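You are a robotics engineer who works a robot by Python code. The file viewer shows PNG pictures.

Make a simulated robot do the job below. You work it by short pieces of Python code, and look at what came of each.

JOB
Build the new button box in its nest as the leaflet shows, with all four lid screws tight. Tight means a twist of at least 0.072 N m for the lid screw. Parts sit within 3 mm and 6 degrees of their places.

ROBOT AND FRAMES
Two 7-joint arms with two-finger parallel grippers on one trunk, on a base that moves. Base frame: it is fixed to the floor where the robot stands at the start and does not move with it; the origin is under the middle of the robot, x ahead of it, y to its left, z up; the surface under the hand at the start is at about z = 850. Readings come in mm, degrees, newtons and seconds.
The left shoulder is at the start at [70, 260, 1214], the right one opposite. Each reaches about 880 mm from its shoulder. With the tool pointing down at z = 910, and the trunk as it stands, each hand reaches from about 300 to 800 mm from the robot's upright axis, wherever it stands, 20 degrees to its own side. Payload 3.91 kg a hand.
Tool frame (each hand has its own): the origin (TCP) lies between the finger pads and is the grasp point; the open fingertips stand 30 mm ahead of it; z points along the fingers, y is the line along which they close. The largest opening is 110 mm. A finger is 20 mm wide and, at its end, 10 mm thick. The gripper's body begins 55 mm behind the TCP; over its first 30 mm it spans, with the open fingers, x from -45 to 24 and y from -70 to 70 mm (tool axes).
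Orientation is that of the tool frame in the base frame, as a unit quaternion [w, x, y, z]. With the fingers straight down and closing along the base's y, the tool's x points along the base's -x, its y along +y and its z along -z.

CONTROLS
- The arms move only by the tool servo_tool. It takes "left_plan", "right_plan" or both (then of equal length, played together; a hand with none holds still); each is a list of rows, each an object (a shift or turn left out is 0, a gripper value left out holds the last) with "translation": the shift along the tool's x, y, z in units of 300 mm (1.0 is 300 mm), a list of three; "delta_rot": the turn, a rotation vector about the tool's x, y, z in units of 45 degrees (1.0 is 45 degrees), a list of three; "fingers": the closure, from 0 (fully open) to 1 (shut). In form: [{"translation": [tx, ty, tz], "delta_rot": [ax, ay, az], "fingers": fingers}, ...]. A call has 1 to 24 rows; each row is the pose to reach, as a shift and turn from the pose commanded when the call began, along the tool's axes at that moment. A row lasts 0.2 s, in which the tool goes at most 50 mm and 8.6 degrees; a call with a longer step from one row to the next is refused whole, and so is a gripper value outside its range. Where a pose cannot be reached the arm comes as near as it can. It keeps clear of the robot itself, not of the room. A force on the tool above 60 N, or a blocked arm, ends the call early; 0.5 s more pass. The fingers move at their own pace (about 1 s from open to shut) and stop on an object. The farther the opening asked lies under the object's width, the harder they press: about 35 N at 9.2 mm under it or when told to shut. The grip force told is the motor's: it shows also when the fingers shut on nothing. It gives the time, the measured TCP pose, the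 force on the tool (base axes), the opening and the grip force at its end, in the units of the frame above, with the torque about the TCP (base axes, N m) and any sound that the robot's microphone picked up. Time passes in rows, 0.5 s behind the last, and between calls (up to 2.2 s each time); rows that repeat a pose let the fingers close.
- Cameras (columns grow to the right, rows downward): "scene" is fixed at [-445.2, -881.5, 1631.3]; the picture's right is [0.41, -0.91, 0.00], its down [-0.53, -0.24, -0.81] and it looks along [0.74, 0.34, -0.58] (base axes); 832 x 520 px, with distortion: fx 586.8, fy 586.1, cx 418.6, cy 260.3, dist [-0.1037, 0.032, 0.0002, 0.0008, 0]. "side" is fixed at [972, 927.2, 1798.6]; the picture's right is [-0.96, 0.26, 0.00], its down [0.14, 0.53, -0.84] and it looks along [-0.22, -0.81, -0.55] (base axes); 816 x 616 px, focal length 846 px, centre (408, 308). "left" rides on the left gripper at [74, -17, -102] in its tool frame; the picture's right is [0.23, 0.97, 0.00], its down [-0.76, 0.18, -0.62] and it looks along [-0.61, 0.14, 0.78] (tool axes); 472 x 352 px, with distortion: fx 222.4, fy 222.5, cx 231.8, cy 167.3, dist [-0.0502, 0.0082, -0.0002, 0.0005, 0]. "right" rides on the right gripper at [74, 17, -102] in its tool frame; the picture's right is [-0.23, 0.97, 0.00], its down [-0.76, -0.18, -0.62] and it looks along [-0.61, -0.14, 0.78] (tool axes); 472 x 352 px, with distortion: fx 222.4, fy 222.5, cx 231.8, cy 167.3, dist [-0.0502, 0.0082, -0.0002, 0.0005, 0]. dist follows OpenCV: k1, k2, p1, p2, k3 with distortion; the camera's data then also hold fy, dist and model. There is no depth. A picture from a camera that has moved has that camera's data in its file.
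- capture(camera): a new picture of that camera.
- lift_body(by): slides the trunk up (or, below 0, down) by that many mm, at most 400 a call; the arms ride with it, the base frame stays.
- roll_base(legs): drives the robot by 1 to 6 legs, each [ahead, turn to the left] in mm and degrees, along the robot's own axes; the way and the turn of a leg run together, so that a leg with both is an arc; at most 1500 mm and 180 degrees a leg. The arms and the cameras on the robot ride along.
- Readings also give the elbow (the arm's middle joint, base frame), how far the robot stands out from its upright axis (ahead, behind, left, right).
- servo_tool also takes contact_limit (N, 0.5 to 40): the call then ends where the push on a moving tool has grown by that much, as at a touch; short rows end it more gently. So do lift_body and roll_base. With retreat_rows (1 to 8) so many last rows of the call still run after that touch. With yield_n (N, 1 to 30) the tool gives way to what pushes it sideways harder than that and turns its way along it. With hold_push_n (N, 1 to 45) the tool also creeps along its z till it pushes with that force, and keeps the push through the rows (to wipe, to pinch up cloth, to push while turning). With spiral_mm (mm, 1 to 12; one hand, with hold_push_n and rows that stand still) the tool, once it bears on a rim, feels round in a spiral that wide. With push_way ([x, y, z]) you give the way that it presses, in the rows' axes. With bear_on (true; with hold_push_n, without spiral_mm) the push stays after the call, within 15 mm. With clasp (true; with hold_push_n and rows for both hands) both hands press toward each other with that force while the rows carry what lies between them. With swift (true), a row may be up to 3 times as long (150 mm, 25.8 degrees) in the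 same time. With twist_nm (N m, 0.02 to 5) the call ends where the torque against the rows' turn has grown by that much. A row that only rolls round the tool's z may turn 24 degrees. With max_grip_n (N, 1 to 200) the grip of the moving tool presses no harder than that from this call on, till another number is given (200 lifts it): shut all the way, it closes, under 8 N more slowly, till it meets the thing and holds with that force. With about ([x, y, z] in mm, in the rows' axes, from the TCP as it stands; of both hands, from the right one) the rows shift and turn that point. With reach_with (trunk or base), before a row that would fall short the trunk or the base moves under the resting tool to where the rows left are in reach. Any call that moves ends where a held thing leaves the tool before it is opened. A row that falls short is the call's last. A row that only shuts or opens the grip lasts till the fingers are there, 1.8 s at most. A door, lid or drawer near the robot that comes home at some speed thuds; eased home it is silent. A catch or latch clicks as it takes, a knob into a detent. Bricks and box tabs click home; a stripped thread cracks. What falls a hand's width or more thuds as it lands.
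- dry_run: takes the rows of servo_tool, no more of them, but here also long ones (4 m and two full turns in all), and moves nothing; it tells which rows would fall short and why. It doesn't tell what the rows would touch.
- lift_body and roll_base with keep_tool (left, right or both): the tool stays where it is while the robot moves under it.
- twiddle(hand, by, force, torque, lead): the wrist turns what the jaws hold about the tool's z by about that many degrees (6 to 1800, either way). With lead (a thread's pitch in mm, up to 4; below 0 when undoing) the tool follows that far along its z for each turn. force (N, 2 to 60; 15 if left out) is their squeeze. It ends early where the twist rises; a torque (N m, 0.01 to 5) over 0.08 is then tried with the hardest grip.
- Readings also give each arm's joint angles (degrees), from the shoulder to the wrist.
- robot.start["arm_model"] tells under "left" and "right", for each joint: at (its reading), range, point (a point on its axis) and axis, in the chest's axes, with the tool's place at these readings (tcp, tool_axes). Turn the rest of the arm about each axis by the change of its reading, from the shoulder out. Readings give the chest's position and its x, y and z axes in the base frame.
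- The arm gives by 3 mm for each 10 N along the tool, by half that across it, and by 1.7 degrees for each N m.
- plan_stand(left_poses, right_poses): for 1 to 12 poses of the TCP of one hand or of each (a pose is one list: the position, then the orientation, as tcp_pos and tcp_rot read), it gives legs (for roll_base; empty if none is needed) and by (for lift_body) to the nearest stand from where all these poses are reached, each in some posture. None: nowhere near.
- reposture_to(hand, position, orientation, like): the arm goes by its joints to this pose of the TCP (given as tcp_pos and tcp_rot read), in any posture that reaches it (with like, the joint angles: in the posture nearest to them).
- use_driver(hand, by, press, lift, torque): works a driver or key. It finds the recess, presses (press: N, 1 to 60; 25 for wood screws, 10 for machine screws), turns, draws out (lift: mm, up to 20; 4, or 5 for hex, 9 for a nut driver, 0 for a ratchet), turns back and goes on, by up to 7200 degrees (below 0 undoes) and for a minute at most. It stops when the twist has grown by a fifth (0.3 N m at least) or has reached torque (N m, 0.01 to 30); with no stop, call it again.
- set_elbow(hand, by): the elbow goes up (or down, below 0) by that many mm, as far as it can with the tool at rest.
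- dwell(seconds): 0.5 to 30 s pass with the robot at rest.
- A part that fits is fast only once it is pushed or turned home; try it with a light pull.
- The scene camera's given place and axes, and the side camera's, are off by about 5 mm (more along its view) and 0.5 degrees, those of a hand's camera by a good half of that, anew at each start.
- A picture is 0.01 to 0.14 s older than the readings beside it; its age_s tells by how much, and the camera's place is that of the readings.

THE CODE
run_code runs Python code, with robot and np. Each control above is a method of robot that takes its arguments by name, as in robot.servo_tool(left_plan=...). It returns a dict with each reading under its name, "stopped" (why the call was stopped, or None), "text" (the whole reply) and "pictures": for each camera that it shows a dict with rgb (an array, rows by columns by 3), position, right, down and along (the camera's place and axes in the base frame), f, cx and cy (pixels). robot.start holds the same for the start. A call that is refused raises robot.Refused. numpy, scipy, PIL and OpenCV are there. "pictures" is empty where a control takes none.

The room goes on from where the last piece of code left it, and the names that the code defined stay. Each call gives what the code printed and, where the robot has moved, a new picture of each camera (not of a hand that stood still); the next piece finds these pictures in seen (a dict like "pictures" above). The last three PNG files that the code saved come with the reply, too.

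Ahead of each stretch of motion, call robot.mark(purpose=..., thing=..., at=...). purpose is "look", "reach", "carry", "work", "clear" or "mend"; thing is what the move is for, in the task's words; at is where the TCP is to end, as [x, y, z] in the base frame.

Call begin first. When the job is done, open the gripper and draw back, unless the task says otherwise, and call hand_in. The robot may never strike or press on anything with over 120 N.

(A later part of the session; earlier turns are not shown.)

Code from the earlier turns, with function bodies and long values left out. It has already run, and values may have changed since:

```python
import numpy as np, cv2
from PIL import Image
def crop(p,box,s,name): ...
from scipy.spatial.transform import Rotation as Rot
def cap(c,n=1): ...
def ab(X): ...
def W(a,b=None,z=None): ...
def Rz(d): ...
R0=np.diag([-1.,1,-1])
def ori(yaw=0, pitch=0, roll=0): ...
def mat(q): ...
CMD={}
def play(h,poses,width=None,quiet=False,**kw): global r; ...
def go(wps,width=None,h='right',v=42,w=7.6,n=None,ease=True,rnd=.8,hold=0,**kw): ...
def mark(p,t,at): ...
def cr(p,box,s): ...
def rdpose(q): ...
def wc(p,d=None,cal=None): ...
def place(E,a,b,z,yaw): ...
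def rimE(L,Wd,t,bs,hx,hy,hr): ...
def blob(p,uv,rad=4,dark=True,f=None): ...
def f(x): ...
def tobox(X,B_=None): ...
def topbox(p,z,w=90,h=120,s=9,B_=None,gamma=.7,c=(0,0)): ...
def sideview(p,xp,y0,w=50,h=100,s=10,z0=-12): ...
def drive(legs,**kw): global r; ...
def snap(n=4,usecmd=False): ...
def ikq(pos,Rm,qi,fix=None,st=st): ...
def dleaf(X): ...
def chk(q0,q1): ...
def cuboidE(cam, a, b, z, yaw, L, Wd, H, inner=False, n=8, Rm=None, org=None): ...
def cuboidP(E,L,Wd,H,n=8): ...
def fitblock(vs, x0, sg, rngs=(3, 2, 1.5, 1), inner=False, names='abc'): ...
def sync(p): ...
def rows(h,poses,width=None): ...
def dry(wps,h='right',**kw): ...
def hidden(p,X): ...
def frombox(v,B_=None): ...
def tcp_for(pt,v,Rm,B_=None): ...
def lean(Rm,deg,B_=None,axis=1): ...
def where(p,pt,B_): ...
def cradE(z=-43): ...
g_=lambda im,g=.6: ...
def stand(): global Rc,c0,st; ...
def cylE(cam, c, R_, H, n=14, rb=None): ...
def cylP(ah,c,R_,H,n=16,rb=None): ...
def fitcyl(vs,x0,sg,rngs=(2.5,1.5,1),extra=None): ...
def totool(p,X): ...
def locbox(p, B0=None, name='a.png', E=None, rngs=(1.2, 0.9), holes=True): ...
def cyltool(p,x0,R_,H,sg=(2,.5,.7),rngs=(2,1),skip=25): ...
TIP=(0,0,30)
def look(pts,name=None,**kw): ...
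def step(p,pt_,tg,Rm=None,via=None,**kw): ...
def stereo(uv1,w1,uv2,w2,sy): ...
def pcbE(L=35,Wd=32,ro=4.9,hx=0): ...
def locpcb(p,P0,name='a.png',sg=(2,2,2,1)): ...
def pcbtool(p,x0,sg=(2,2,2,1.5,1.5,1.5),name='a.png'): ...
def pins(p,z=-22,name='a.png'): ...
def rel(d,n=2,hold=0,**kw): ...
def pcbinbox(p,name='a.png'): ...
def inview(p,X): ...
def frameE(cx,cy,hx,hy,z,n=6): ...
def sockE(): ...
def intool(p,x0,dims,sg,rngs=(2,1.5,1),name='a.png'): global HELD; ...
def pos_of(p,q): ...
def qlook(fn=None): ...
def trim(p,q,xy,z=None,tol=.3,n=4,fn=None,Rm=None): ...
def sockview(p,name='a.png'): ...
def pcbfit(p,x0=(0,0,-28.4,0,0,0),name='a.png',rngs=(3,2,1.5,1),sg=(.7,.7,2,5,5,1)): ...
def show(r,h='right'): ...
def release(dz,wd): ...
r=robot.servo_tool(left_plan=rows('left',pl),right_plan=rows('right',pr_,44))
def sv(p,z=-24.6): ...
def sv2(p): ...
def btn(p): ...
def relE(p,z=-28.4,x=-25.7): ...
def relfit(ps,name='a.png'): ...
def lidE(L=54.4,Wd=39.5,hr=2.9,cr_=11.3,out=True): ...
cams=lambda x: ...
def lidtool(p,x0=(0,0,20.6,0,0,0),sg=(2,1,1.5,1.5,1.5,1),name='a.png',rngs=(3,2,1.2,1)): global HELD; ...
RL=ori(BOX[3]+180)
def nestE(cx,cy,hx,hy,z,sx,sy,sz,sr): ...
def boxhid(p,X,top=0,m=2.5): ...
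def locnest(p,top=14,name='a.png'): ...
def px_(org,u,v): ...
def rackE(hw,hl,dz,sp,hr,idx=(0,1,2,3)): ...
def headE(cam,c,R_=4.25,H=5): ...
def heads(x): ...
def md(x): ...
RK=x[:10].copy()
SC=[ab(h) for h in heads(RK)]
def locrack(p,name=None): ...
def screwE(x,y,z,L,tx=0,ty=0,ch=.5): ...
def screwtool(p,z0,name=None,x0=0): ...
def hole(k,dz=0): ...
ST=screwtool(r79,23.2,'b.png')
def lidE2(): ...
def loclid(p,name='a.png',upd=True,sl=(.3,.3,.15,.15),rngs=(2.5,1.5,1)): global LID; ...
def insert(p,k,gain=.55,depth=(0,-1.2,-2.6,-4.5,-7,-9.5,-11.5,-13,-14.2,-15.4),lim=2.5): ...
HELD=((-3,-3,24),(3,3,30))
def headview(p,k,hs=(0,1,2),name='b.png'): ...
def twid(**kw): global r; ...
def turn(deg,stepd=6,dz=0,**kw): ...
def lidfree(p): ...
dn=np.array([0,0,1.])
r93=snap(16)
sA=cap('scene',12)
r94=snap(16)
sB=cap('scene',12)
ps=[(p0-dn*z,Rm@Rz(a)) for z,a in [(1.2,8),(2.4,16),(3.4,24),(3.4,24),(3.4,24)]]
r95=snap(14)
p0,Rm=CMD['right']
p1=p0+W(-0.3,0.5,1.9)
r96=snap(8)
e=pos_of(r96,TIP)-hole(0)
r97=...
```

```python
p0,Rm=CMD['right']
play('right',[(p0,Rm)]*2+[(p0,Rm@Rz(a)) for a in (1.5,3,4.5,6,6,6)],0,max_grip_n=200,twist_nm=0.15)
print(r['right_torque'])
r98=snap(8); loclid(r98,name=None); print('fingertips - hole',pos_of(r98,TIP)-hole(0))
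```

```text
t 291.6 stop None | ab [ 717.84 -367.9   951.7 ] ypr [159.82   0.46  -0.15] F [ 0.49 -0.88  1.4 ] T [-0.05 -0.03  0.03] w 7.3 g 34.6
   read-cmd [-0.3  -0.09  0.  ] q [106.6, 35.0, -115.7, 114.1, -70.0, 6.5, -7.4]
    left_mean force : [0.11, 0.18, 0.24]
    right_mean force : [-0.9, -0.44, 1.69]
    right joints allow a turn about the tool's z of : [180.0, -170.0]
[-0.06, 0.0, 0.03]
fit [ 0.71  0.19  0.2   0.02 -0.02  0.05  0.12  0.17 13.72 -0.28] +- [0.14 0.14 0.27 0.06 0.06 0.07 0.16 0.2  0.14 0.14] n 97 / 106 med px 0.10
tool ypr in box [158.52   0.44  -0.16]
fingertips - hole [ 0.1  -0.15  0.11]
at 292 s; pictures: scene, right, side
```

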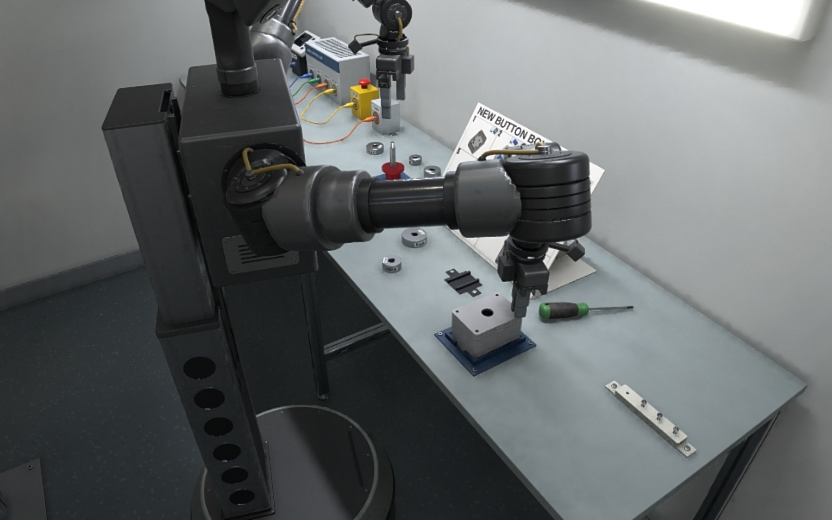

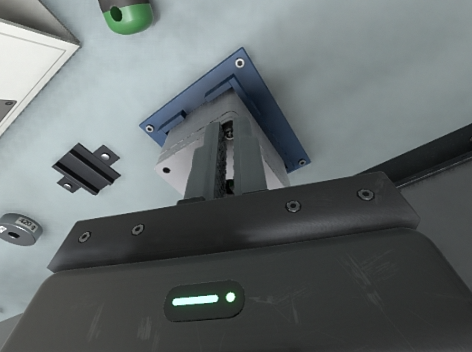

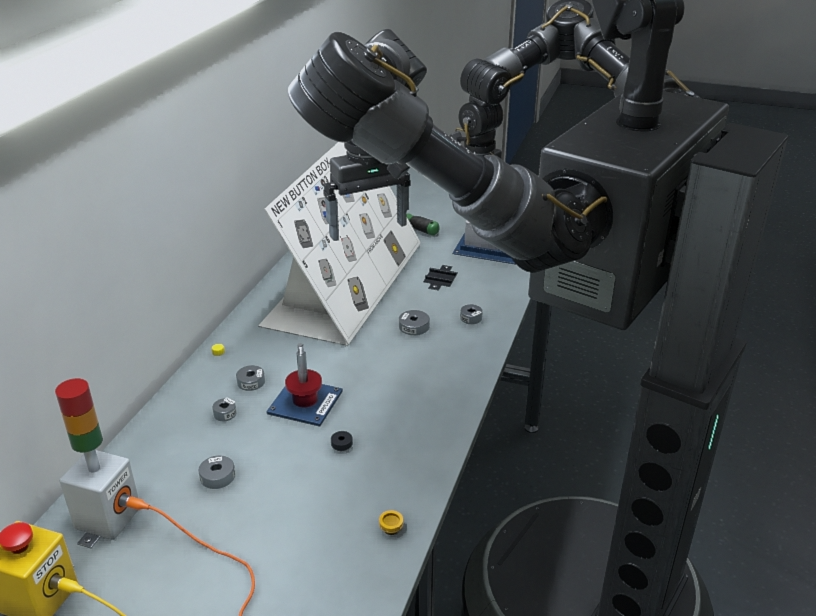

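```python
r98=snap(16)
turn(48,3,twist_nm=0.12)
print(r['right_torque'])
r99=snap(16); loclid(r99,name=None); print('fingertips - hole',pos_of(r99,TIP)-hole(0))
Image.fromarray(np.hstack([g_(cr(p,(216,120,242,148),16),.5) for p in (r97,r98,r99)])).save('c.png')
```

```text
t 297.6 stop None | ab [ 717.7  -367.87  951.8 ] ypr [112.01   0.37   0.29] F [-0.79  0.43  0.4 ] T [-0.02 -0.    0.11] w 7.3 g 35.4
   read-cmd [-0.44 -0.07  0.1 ] q [107.4, 34.9, -116.5, 114.2, -69.4, 6.9, 40.7]
    right joints allow a turn about the tool's z of : [130.0, -210.0]
[-0.02, 0.01, 0.11]
fit [ 0.57  1.   -0.3   0.02 -0.01  0.04  0.17  0.46 13.75 -0.37] +- [0.14 0.14 0.25 0.06 0.06 0.07 0.17 0.15 0.14 0.12] n 99 / 105 med px 0.15
tool ypr in box [110.67   0.39   0.26]
fingertips - hole [ 0.26  0.12 -0.19]
at 298 s; pictures: scene, right, side, c.png
```

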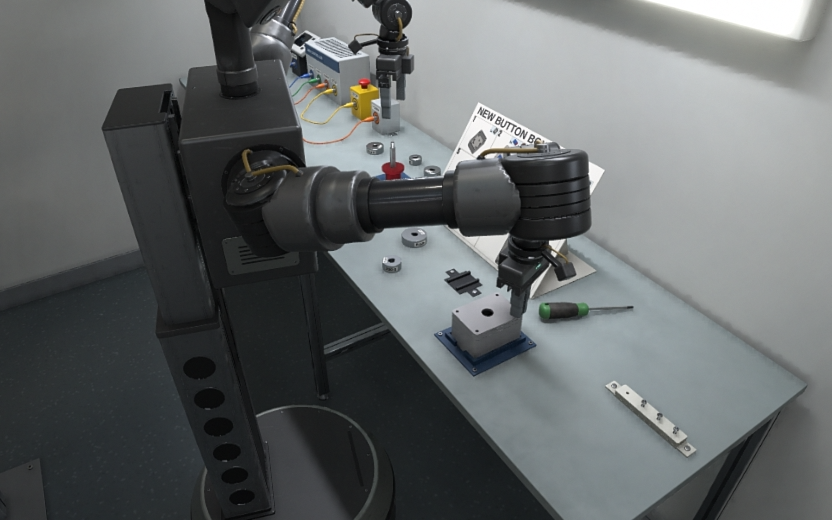

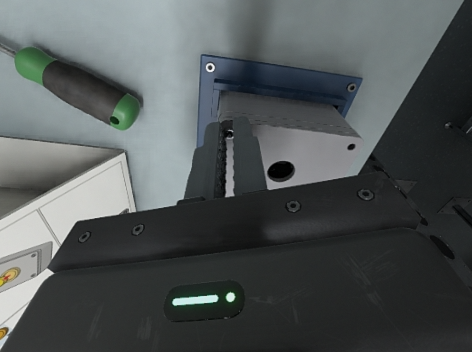

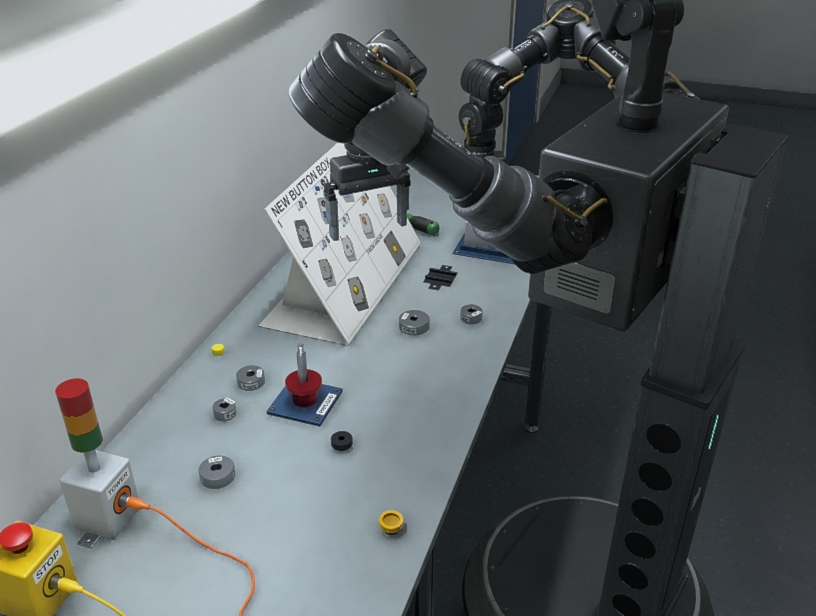

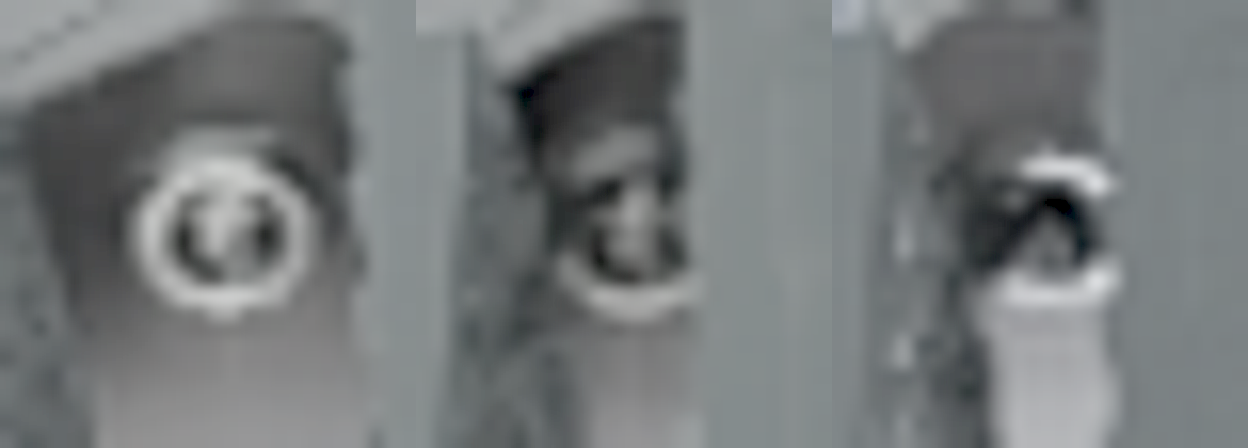

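```python
t=robot.dwell(seconds=0.5); print(t['t'],t['right_torque'],t['right_mean force'])
p0,Rm=CMD['right']; p1=p0+dn*0.9
play('right',[(p0,Rm),(p1,Rm@Rz(-8)),(p1,Rm@Rz(-30)),(p1,Rm@Rz(-52)),(p1,Rm@Rz(-70)),(p1,Rm@Rz(-70)),(p1,Rm@Rz(-70))],[15,15,15,15,15,0,0])
r100=snap(16); loclid(r100,name=None); print('fingertips - hole',pos_of(r100,TIP)-hole(0))
```

```text
298.1 [-0.04, 0.0, 0.06] [-0.73, 0.16, 0.69]
t 301.0 stop None | ab [ 718.15 -369.39  953.  ] ypr [-177.99    0.54   -0.2 ] F [ 0.25  1.03 -0.1 ] T [ 0.01 -0.01  0.04] w 7.5 g 34.9
   read-cmd [ 0.01 -1.58  0.4 ] q [109.7, 33.8, -120.9, 114.5, -65.7, 7.5, -28.8]
    left_mean force : [0.09, -0.03, 0.11]
    right_mean force : [0.93, 0.43, -0.04]
    right joints allow a turn about the tool's z of : [200.0, -140.0]
fit [ 0.42  0.53 -0.74 -0.01  0.02  0.06 -0.07  0.33 13.77 -0.55] +- [0.14 0.14 0.27 0.06 0.06 0.07 0.16 0.19 0.14 0.13] n 98 / 98 med px 0.12
tool ypr in box [-179.22    0.52   -0.21]
fingertips - hole [-0.18 -0.42  0.22]
at 301 s; pictures: scene, right, side
```

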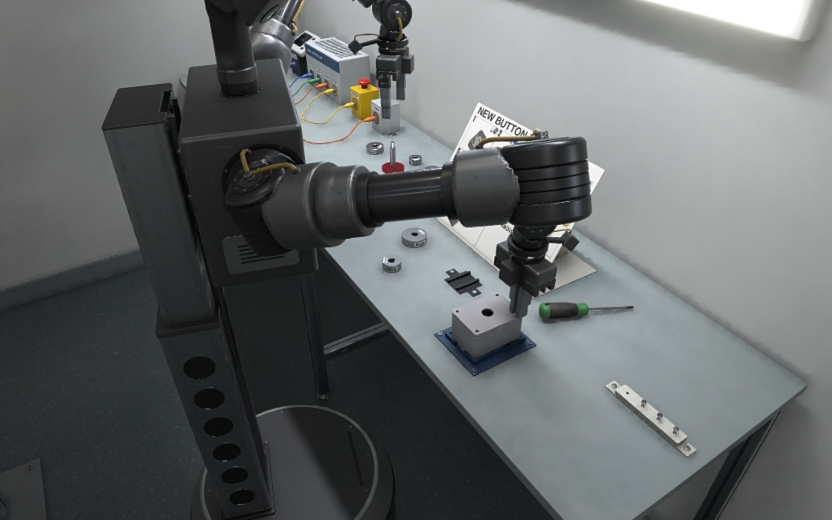

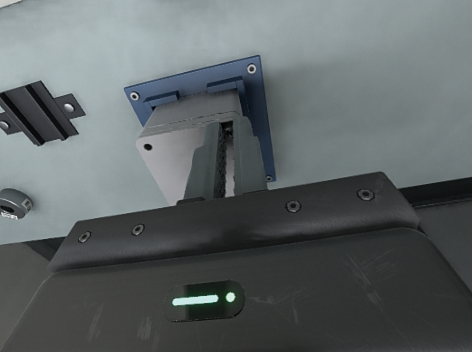

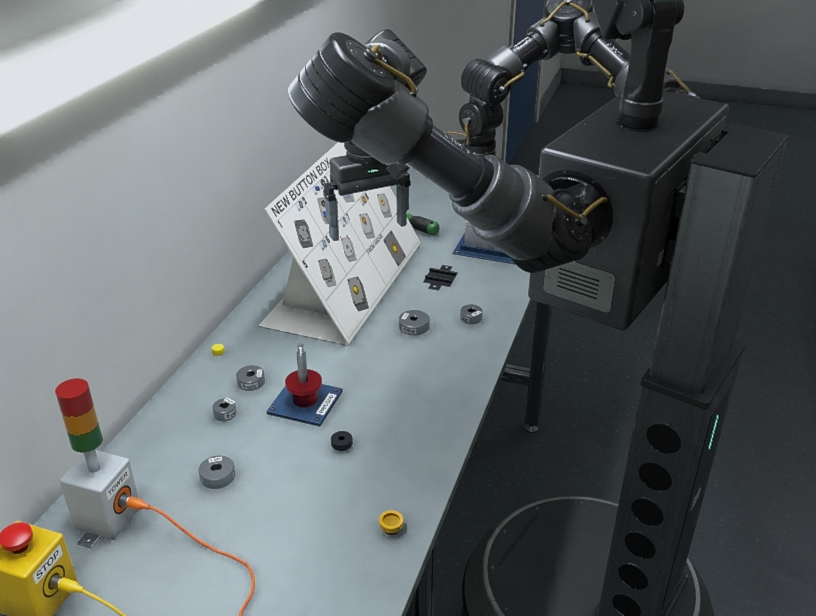

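```python
turn(60,3,twist_nm=0.10)
print(r['right_torque'])
r101=snap(16); loclid(r101,name=None); print('fingertips - hole',pos_of(r101,TIP)-hole(0))
Image.fromarray(np.hstack([g_(cr(p,(216,120,242,148),16),.5) for p in (r100,r101)])).save('c.png')
```

```text
t 307.7 stop None | ab [ 719.65 -368.22  953.  ] ypr [122.08   0.4    0.25] F [-0.04  0.58  0.5 ] T [0.   0.   0.05] w 7.5 g 34.7
   read-cmd [ 1.51 -0.41  0.4 ] q [108.3, 34.7, -117.8, 114.4, -68.3, 7.2, 30.7]
    right joints allow a turn about the tool's z of : [140.0, -200.0]
[0.0, 0.0, 0.05]
fit [ 0.1   0.66 -0.12  0.02 -0.02 -0.04  0.18  0.53 13.74 -0.64] +- [0.14 0.14 0.27 0.06 0.06 0.07 0.21 0.16 0.14 0.13] n 89 / 93 med px 0.11
tool ypr in box [120.75   0.39   0.18]
fingertips - hole [ 0.63 -0.07  0.78]
at 308 s; pictures: scene, right, side, c.png
```

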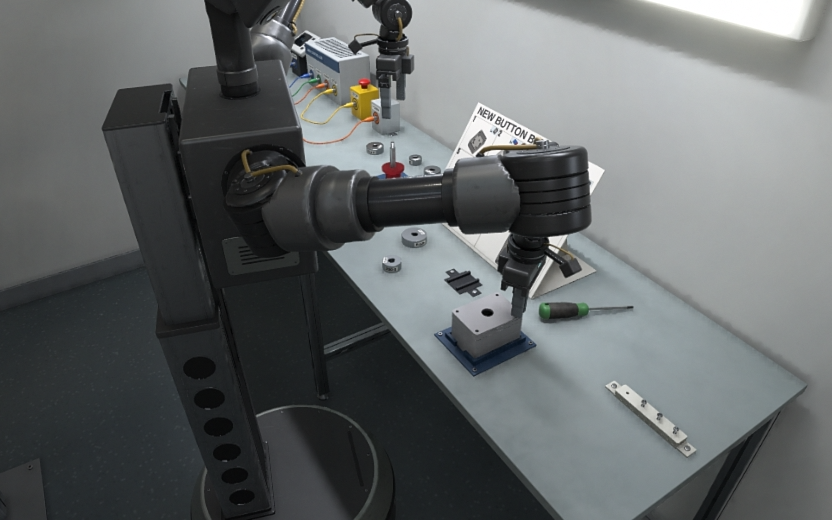

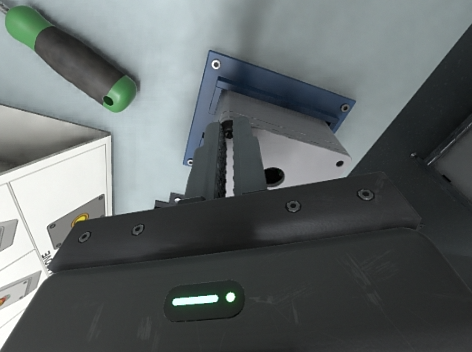

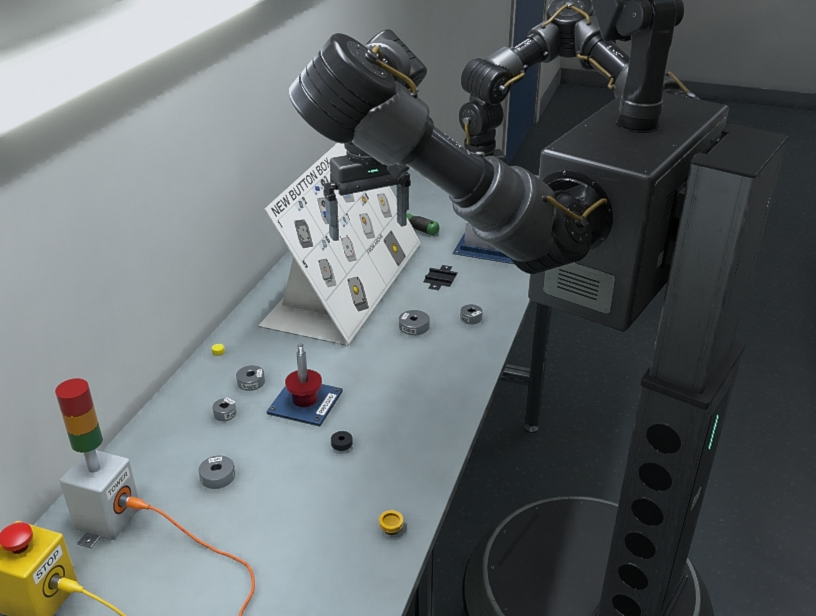

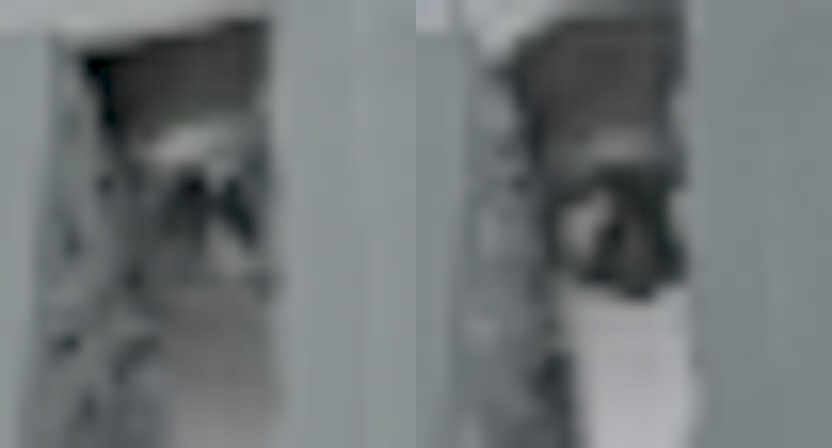

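```python
Ts=[]
for i in range(4):
    turn(8,8,quiet=True); Ts.append(r['right_torque'][2]); print(r['t'],r['right_torque'],r['right_contact_force'],r['right_gripper_width'],r.get('heard'))
print(np.mean(Ts))
r102=snap(16); loclid(r102,name=None); print('fingertips - hole',pos_of(r102,TIP)-hole(0))
Image.fromarray(np.hstack([g_(cr(p,(216,120,242,148),16),.5) for p in (r101,r102)])).save('c.png')
```

```text
308.3 [-0.02, -0.05, 0.01] [0.8, -1.1, 0.4] 7.1 None
308.8 [0.04, -0.05, 0.11] [2.6, 0.9, 0.0] 7.1 None
309.4 [0.05, -0.04, 0.11] [0.7, 1.9, 0.6] 7.7 None
310.2 [-0.01, -0.02, 0.11] [-1.6, 0.1, 0.2] 7.3 None
0.08499999999999999
fit [ 0.14  0.85 -0.42  0.02 -0.03  0.03  0.47  0.48 13.71 -0.75] +- [0.14 0.14 0.22 0.06 0.06 0.07 0.14 0.14 0.14 0.12] n 110 / 114 med px 0.11
tool ypr in box [88.71  0.32  0.56]
fingertips - hole [0.63 0.05 0.65]
at 310 s; pictures: scene, right, side, c.png
```

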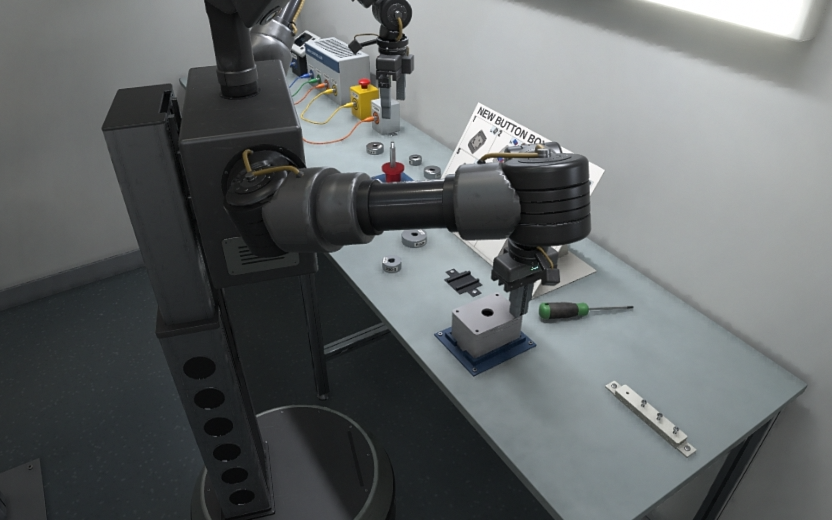

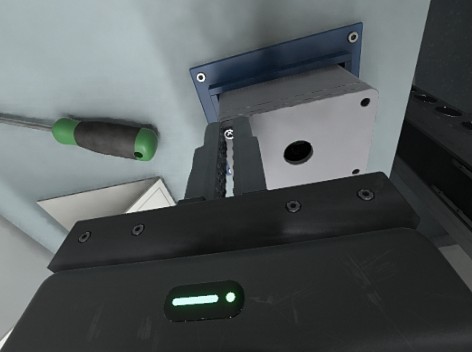

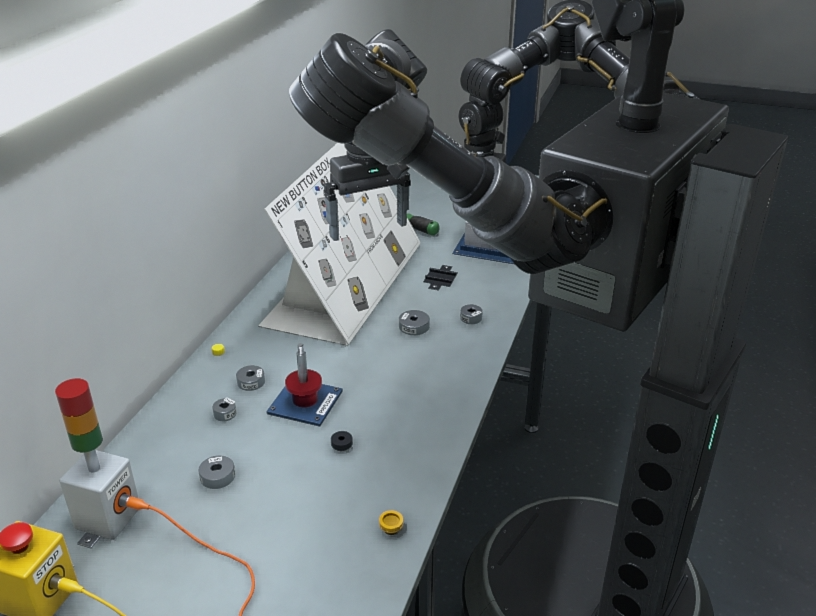

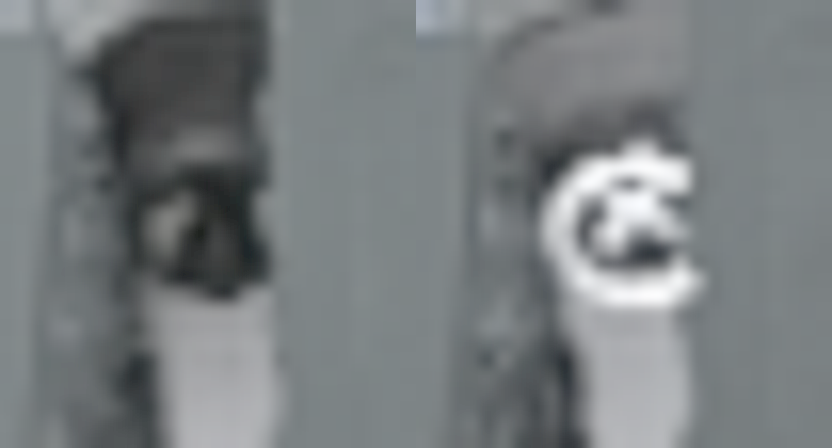

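```python
def torack(k,yw):
    global HELD
    p0,Rm=CMD['right']; a0=ab(p0); y0=(Rot.from_matrix(Rz(35)@Rm@R0).as_euler('ZYX',degrees=True)[0])%360
    mark('clear','lid screw %d'%k,a0+[0,0,22]); HELD=None
    if r['right_gripper_width']<12: play('right',[(p0,Rm)]*2,20,quiet=True)
    mark('reach','lid screw %d'%(k+1),SC[k]+[0,0,25.5])
    wps=[(a0+[0,0,22],ori(y0)),(SC[k]+[-18,55,84],ori(y0+(yw-y0)*.8)),(SC[k]+[0,0,56],ori(yw)),(SC[k]+[0,0,29],None)]
    assert dry(wps)
    go(wps,width=20,v=38,w=8.3,rnd=.55)
    p=snap(8); locrack(p,'a.png'); print('head top in tool',totool(p,heads(RK)[k])); return p
sync(r102)
r103=torack(1,150)
s_=cap('scene',10); crop(s_,(440,285,535,365),11,'c.png')
```

```text
every row is in reach
t 313.6 stop None | ab [ 795.01 -617.59  905.8 ] ypr [149.65   0.07   0.32] F [ 1.15 -0.42  0.3 ] T [-0.   -0.03  0.  ] w 19.9 g 0.1
   read-cmd [-3.07 -0.24  1.2 ] q [98.9, 37.4, -126.7, 57.8, -66.5, 22.0, -51.4]
    right joints allow a turn about the tool's z of : [230.0, -130.0]
fit [-0.06 -0.83 -0.14  0.   -0.   -0.03] +- [0.16 0.15 0.41 0.06 0.06 0.09] n 37 / 37 med px 0.19
a.png origin [160   5] scale 5
head top in tool [ 1.8  -2.49 29.94]
at 314 s; pictures: scene, right, side, a.png, c.png
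```

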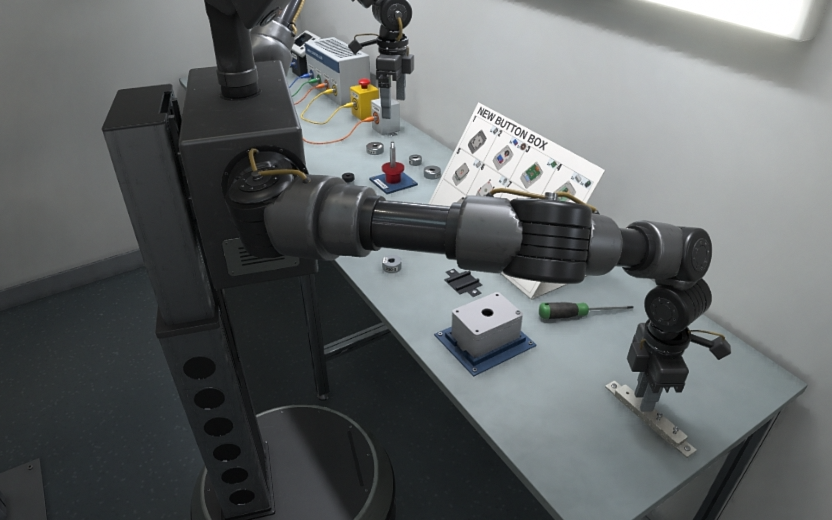

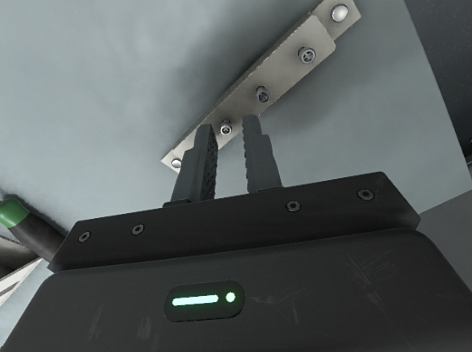

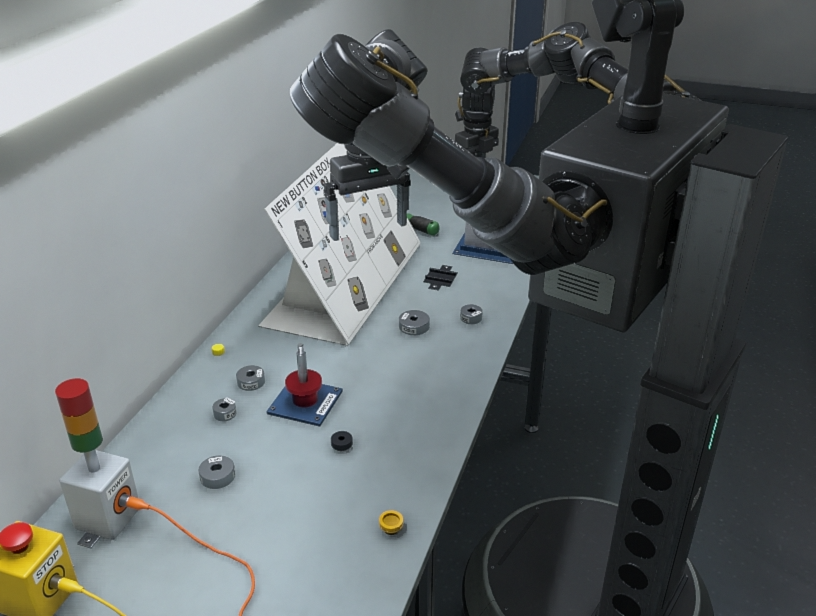

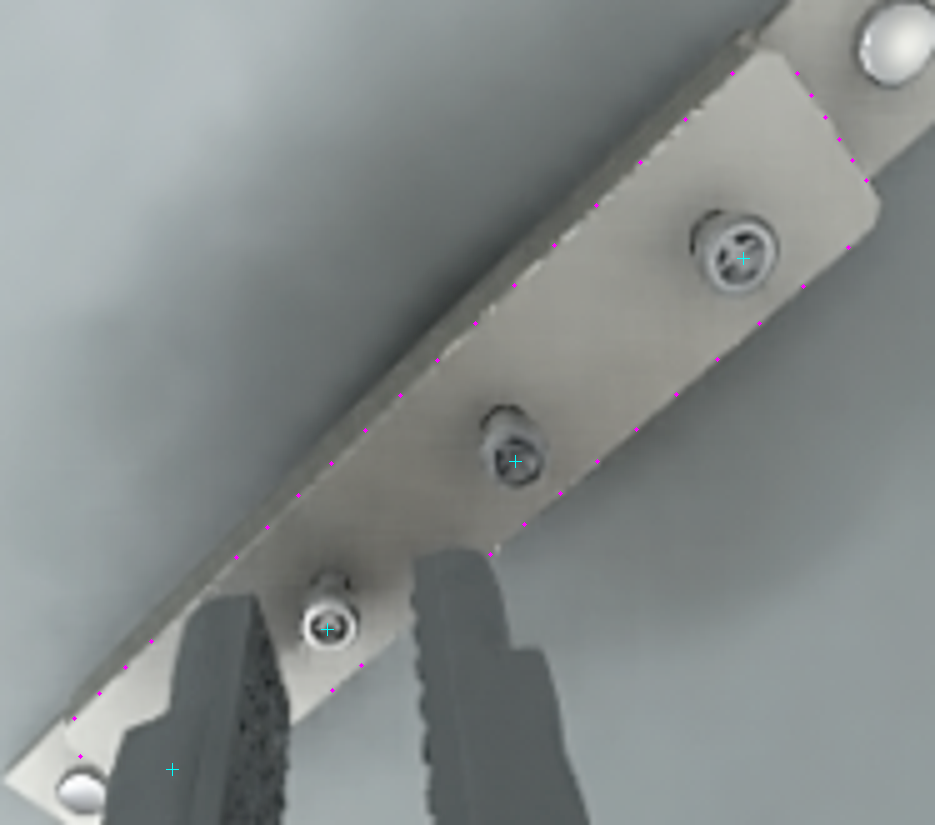

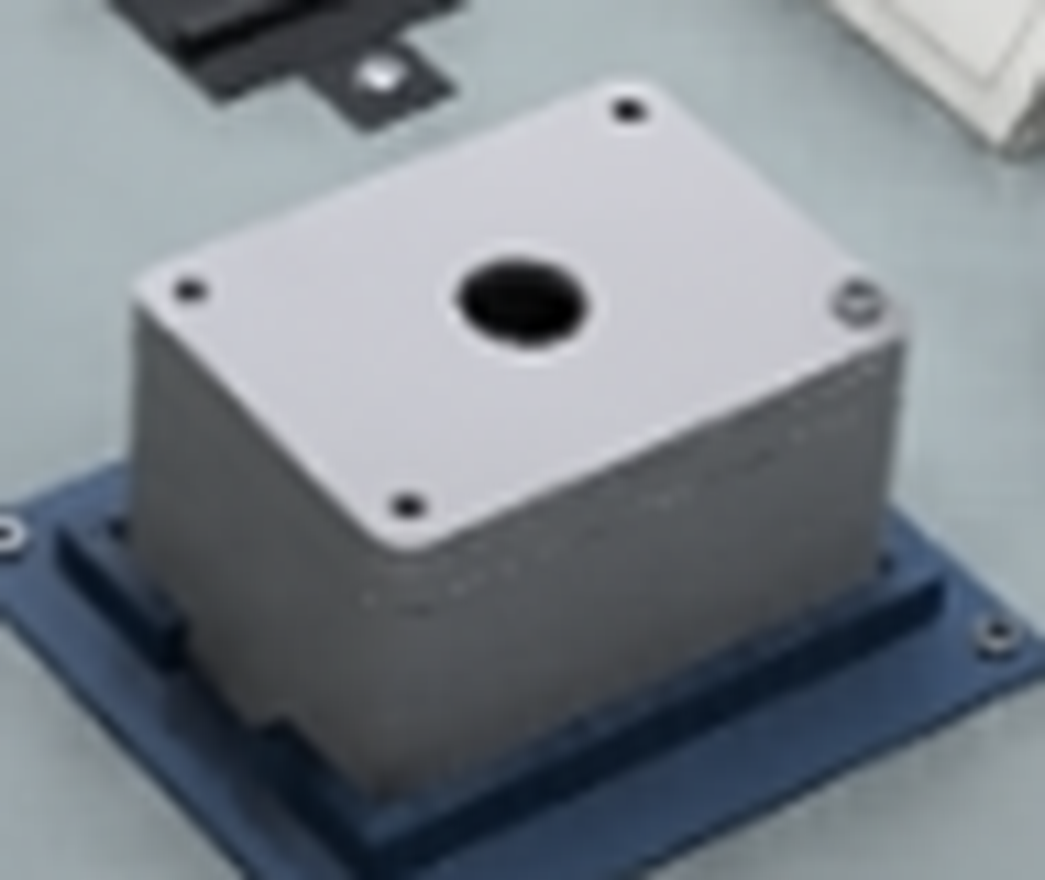

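```python
def centre(p,k,gain=.8,zt=25.2):
    sync(p); e=totool(p,heads(RK)[k]); Rm=p['pose'][1]
    go([(ab(p['pose'][0]+Rm@np.r_[e[:2]*gain,e[2]-zt]),None)],n=2,ease=False,quiet=True)
    p=snap(8); locrack(p,'a.png'); e=totool(p,heads(RK)[k]); print('head top in tool',e); return p,e
def fetch(p,k,e):
    global ST,HELD
    sync(p); p0,Rm=CMD['right']
    play('right',[(p0,Rm)]*3,0,max_grip_n=30); assert 7<r['right_gripper_width']<9
    q=snap(6); locrack(q); e=totool(q,heads(RK)[k]); print('head top in tool',e); sync(q); a0=ab(q['pose'][0])
    ST=np.array([e[0],-.3,e[2]+21.5]); tg=tcp_for(ST,hole(k,7),RL)
    mark('carry','lid screw %d'%(k+1),tcp_for(ST,hole(k,-14.8),RL))
    rel((0,0,13),n=3,contact_limit=8,quiet=True); assert not r['stopped']
    y0=(Rot.from_matrix(Rz(35)@Rm@R0).as_euler('ZYX',degrees=True)[0])%360
    u=(tg-a0)*[1,1,0]; u/=np.linalg.norm(u)
    wps=[(np.r_[(a0+u*45)[:2],965],ori(y0+(181.3-y0)*.2)),(tg-u*110+[0,0,16],ori(y0+(181.3-y0)*.75)),(tg-u*14+[0,0,16],RL),(tg,None)]
    assert dry(wps); go(wps,v=38,w=8.3)
    p=snap(10); ST=screwtool(p,e[2]+.5,'b.png',e[0]); HELD=((ST[0]-1.5,-1.8,23),(ST[0]+1.5,1.2,ST[2]-1.2))
    loclid(p); print('tip - hole',pos_of(p,ST)-hole(k)); return p
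r104,e=centre(r103,1)
if np.abs(e[:2]).max()<1.1 and 24<e[2]<26.2: r105=fetch(r104,1,e)
```

```text
fit [-0.11 -0.82 -0.16 -0.   -0.   -0.06] +- [0.21 0.17 0.53 0.06 0.06 0.1 ] n 34 / 34 med px 0.19
a.png origin [163   9] scale 5
head top in tool [-0.63  0.33 25.01]
t 315.7 stop None | ab [ 798.21 -616.93  900.1 ] ypr [149.65  -0.03   0.25] F [-0.43  0.43  0.8 ] T [-0.01  0.01 -0.03] w 8.0 g 27.6
   read-cmd [-0.61  0.35 -0.51] q [98.1, 36.7, -126.8, 56.5, -66.1, 22.4, -51.7]
    left_mean force : [-0.14, -0.03, 0.16]
    right_mean force : [0.12, -0.03, 0.3]
    right joints allow a turn about the tool's z of : [230.0, -130.0]
fit [-0.4  -0.92  0.44 -0.    0.   -0.01] +- [0.15 0.13 0.33 0.06 0.06 0.09] n 37 / 37 med px 0.17
head top in tool [-0.88 -0.47 25.28]
every row is in reach
t 319.5 stop None | ab [ 627.32 -308.71  976.5 ] ypr [-178.35   -0.11   -0.03] F [-0.6  -0.54 -0.6 ] T [ 0.    0.01 -0.01] w 8.0 g 27.6
   read-cmd [ 0.49 -1.82  0.39] q [112.1, 31.8, -114.4, 138.8, -68.0, 3.3, -2.5]
    right joints allow a turn about the tool's z of : [170.0, -170.0]
fit [-0.66 -0.02 26.34 -0.2  -0.32] +- [0.29 0.15 0.47 0.55 0.53] n 28 / 31 med px 0.45
screw tip in tool [-0.73 -0.14 47.34]
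fit [ 1.05  0.19 -1.18 -0.    0.   -0.04  0.41  0.35 13.75 -0.7 ] +- [0.24 0.18 0.27 0.06 0.06 0.1  0.22 0.16 0.15 0.11] n 91 / 156 med px 0.11
a.png origin [146   0] scale 5
tool ypr in box [-179.73   -0.13   -0.09]
tip - hole [ 1.14 -0.9   5.97]
at 320 s; pictures: scene, right, side, b.png, a.png
```

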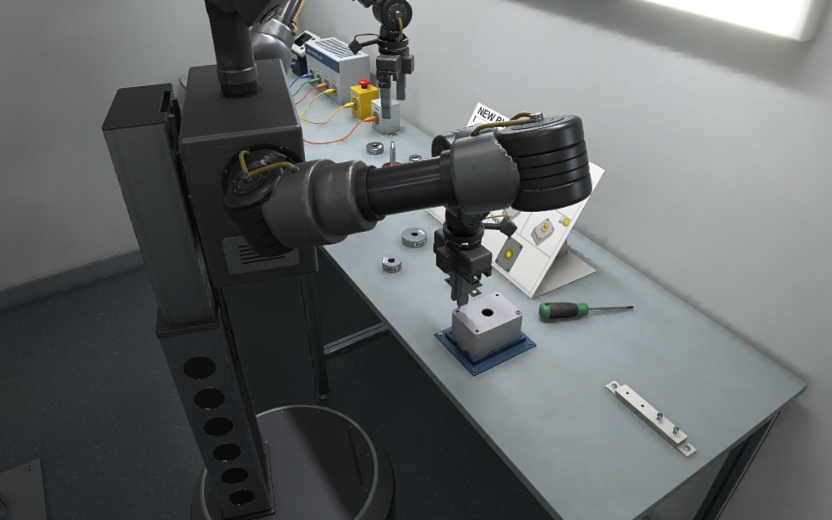

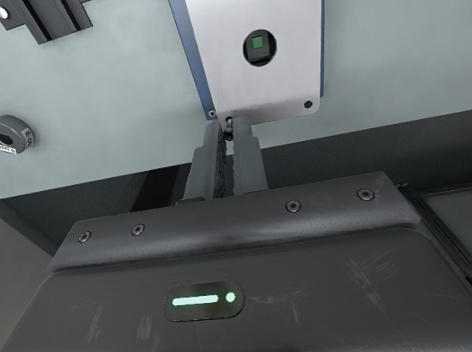

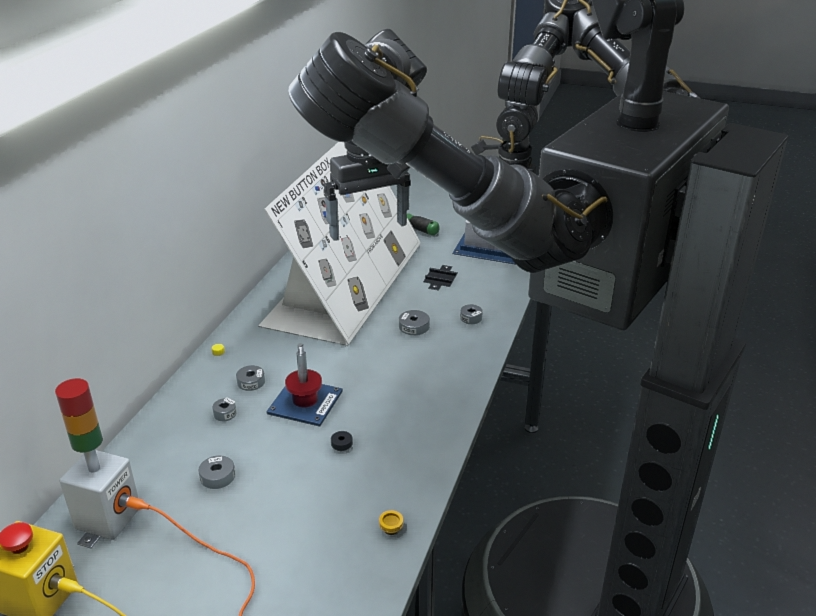

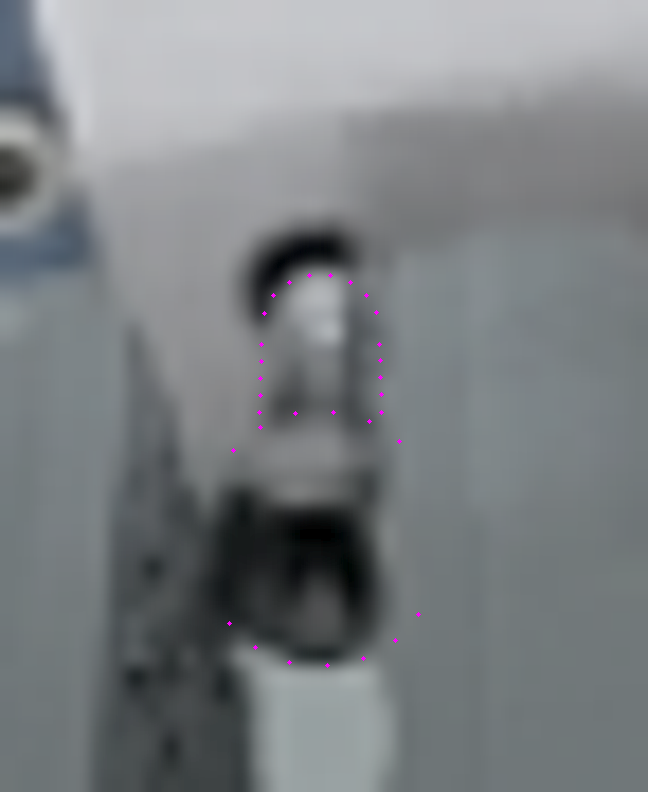

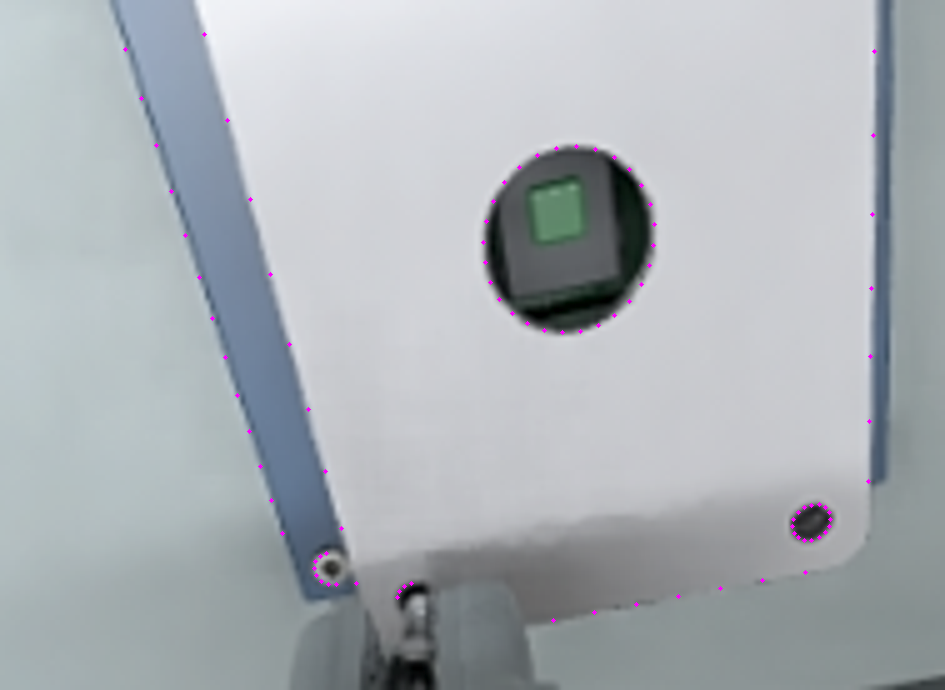

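```python
def insert(p,k,gain=.6,aim=(.2,0),depth=(0.3,-1.2,-3,-6,-9.5,-12.3,-13.8,-14.9,-15.9),lim=2.5):
    sync(p); Rm=p['pose'][1]; e=pos_of(p,ST)-hole(k); o=np.r_[e[:2]-(e[:2]-aim)*gain,0]
    zs=[e[2]*.72,e[2]*.42,e[2]*.22]+list(depth)
    play('right',[(W(tcp_for(ST,hole(k,z)+o,Rm)),Rm) for z in zs],contact_limit=lim)
    q=snap(10); loclid(q,name=None); print('tip - hole',pos_of(q,ST)-hole(k),'fingertips - hole',pos_of(q,TIP)-hole(k))
    Image.fromarray(np.hstack([g_(cr(u,(212,104,248,148),15),.6) for u in (p,q)])).save('b.png'); return q
ST[1]=-.3
r106=insert(r105,1)
```

```text
t 322.7 stop None | ab [ 625.26 -304.9   954.6 ] ypr [-178.35   -0.08   -0.14] F [-1.07 -0.39 -0.6 ] T [ 0.02 -0.01  0.04] w 8.0 g 27.4
   read-cmd [-1.81  2.51  0.79] q [108.5, 31.2, -115.4, 138.2, -67.9, -0.6, -2.7]
    right joints allow a turn about the tool's z of : [170.0, -170.0]
fit [ 1.36 -0.77 -1.62  0.03 -0.01  0.03  0.3   0.65 13.83 -0.75] +- [0.25 0.17 0.24 0.06 0.06 0.1  0.24 0.15 0.15 0.11] n 83 / 141 med px 0.12
tool ypr in box [-179.72   -0.05   -0.2 ]
tip - hole [ -0.89   0.77 -16.74] fingertips - hole [-0.18  0.42  0.6 ]
at 323 s; pictures: scene, right, side, b.png
```

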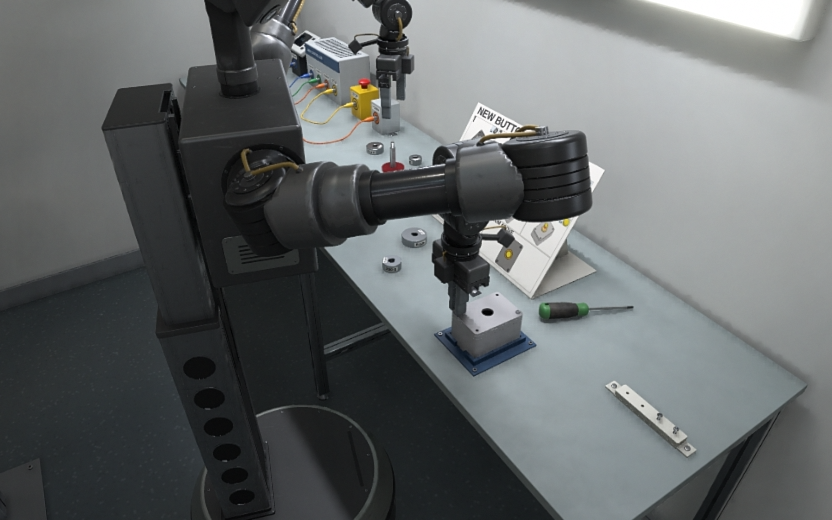

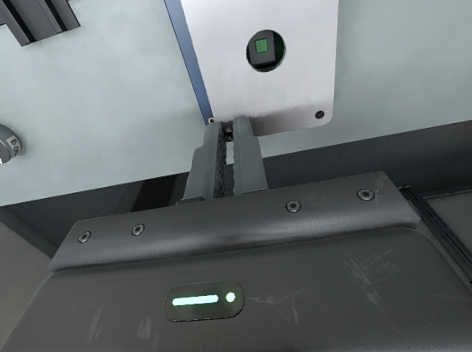

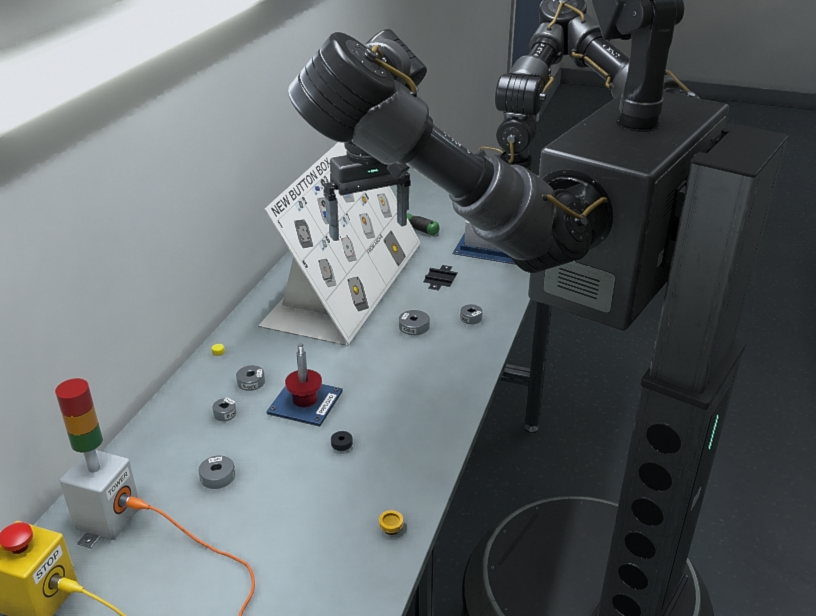

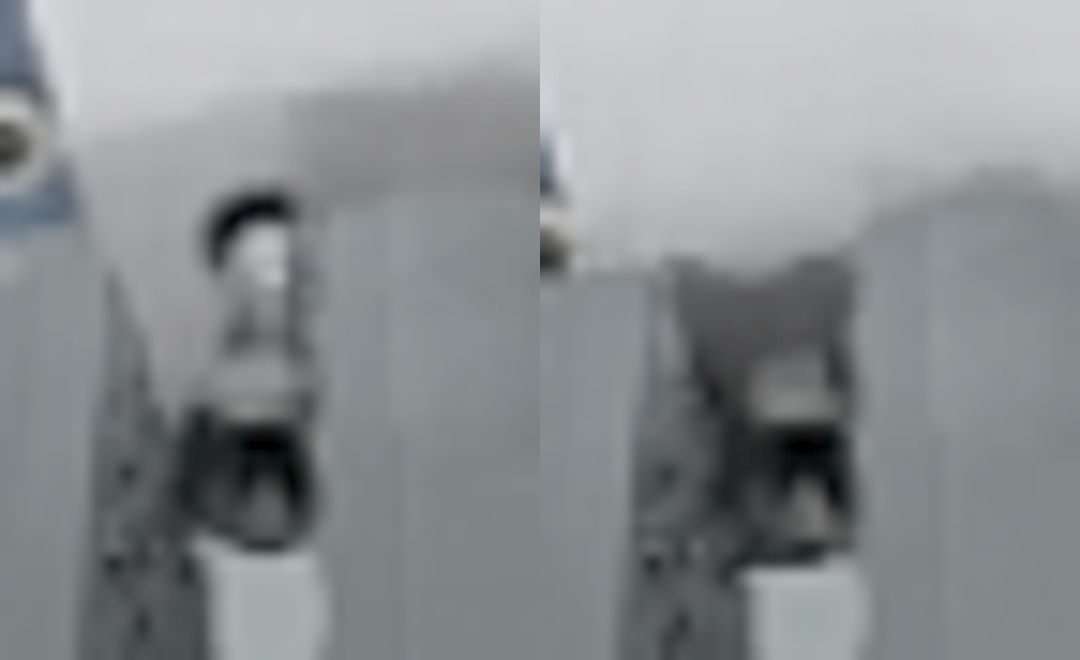

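```python
FILLED=[0,1]; HELD=((-3,-3,24),(3,3,30)); K=1
mark('work','lid screw 2',tcp_for(TIP,hole(1,0.6),RL))
p0,Rm=CMD['right']
play('right',[(p0,Rm)]*2,16)
r107=snap(14); loclid(r107,name=None); print('fingertips - hole',pos_of(r107,TIP)-hole(1)); lidfree(r107); headview(r107,1,(None,0,1));
```

```text
t 323.7 stop None | ab [ 624.94 -305.49  954.7 ] ypr [-178.35   -0.08   -0.14] F [-0.39 -0.15 -0.2 ] T [ 0.02  0.02 -0.02] w 15.7 g 0.1
   read-cmd [-2.12  1.92  0.89] q [108.5, 31.1, -115.3, 138.3, -67.9, -0.6, -2.5]
    left_mean force : [-0.12, 0.13, -0.09]
    right_mean force : [-0.32, -0.47, -0.19]
    right joints allow a turn about the tool's z of : [170.0, -170.0]
fit [ 0.67  0.28 -0.49 -0.01  0.   -0.02  0.31  0.35 13.82 -0.74] +- [0.25 0.17 0.24 0.06 0.06 0.1  0.24 0.15 0.15 0.11] n 81 / 138 med px 0.10
tool ypr in box [-179.78   -0.03   -0.15]
fingertips - hole [-0.1   1.75  1.55]
fit [-45.29  31.91  13.6   -0.72  -0.11  -0.2 ] +- [0.11 0.08 0.41 0.1  0.28 0.38] n 65 / 95 med px 0.13
  fingertips - hole [-0.07  1.76  1.78]
at 324 s; pictures: scene, right, side, b.png
```

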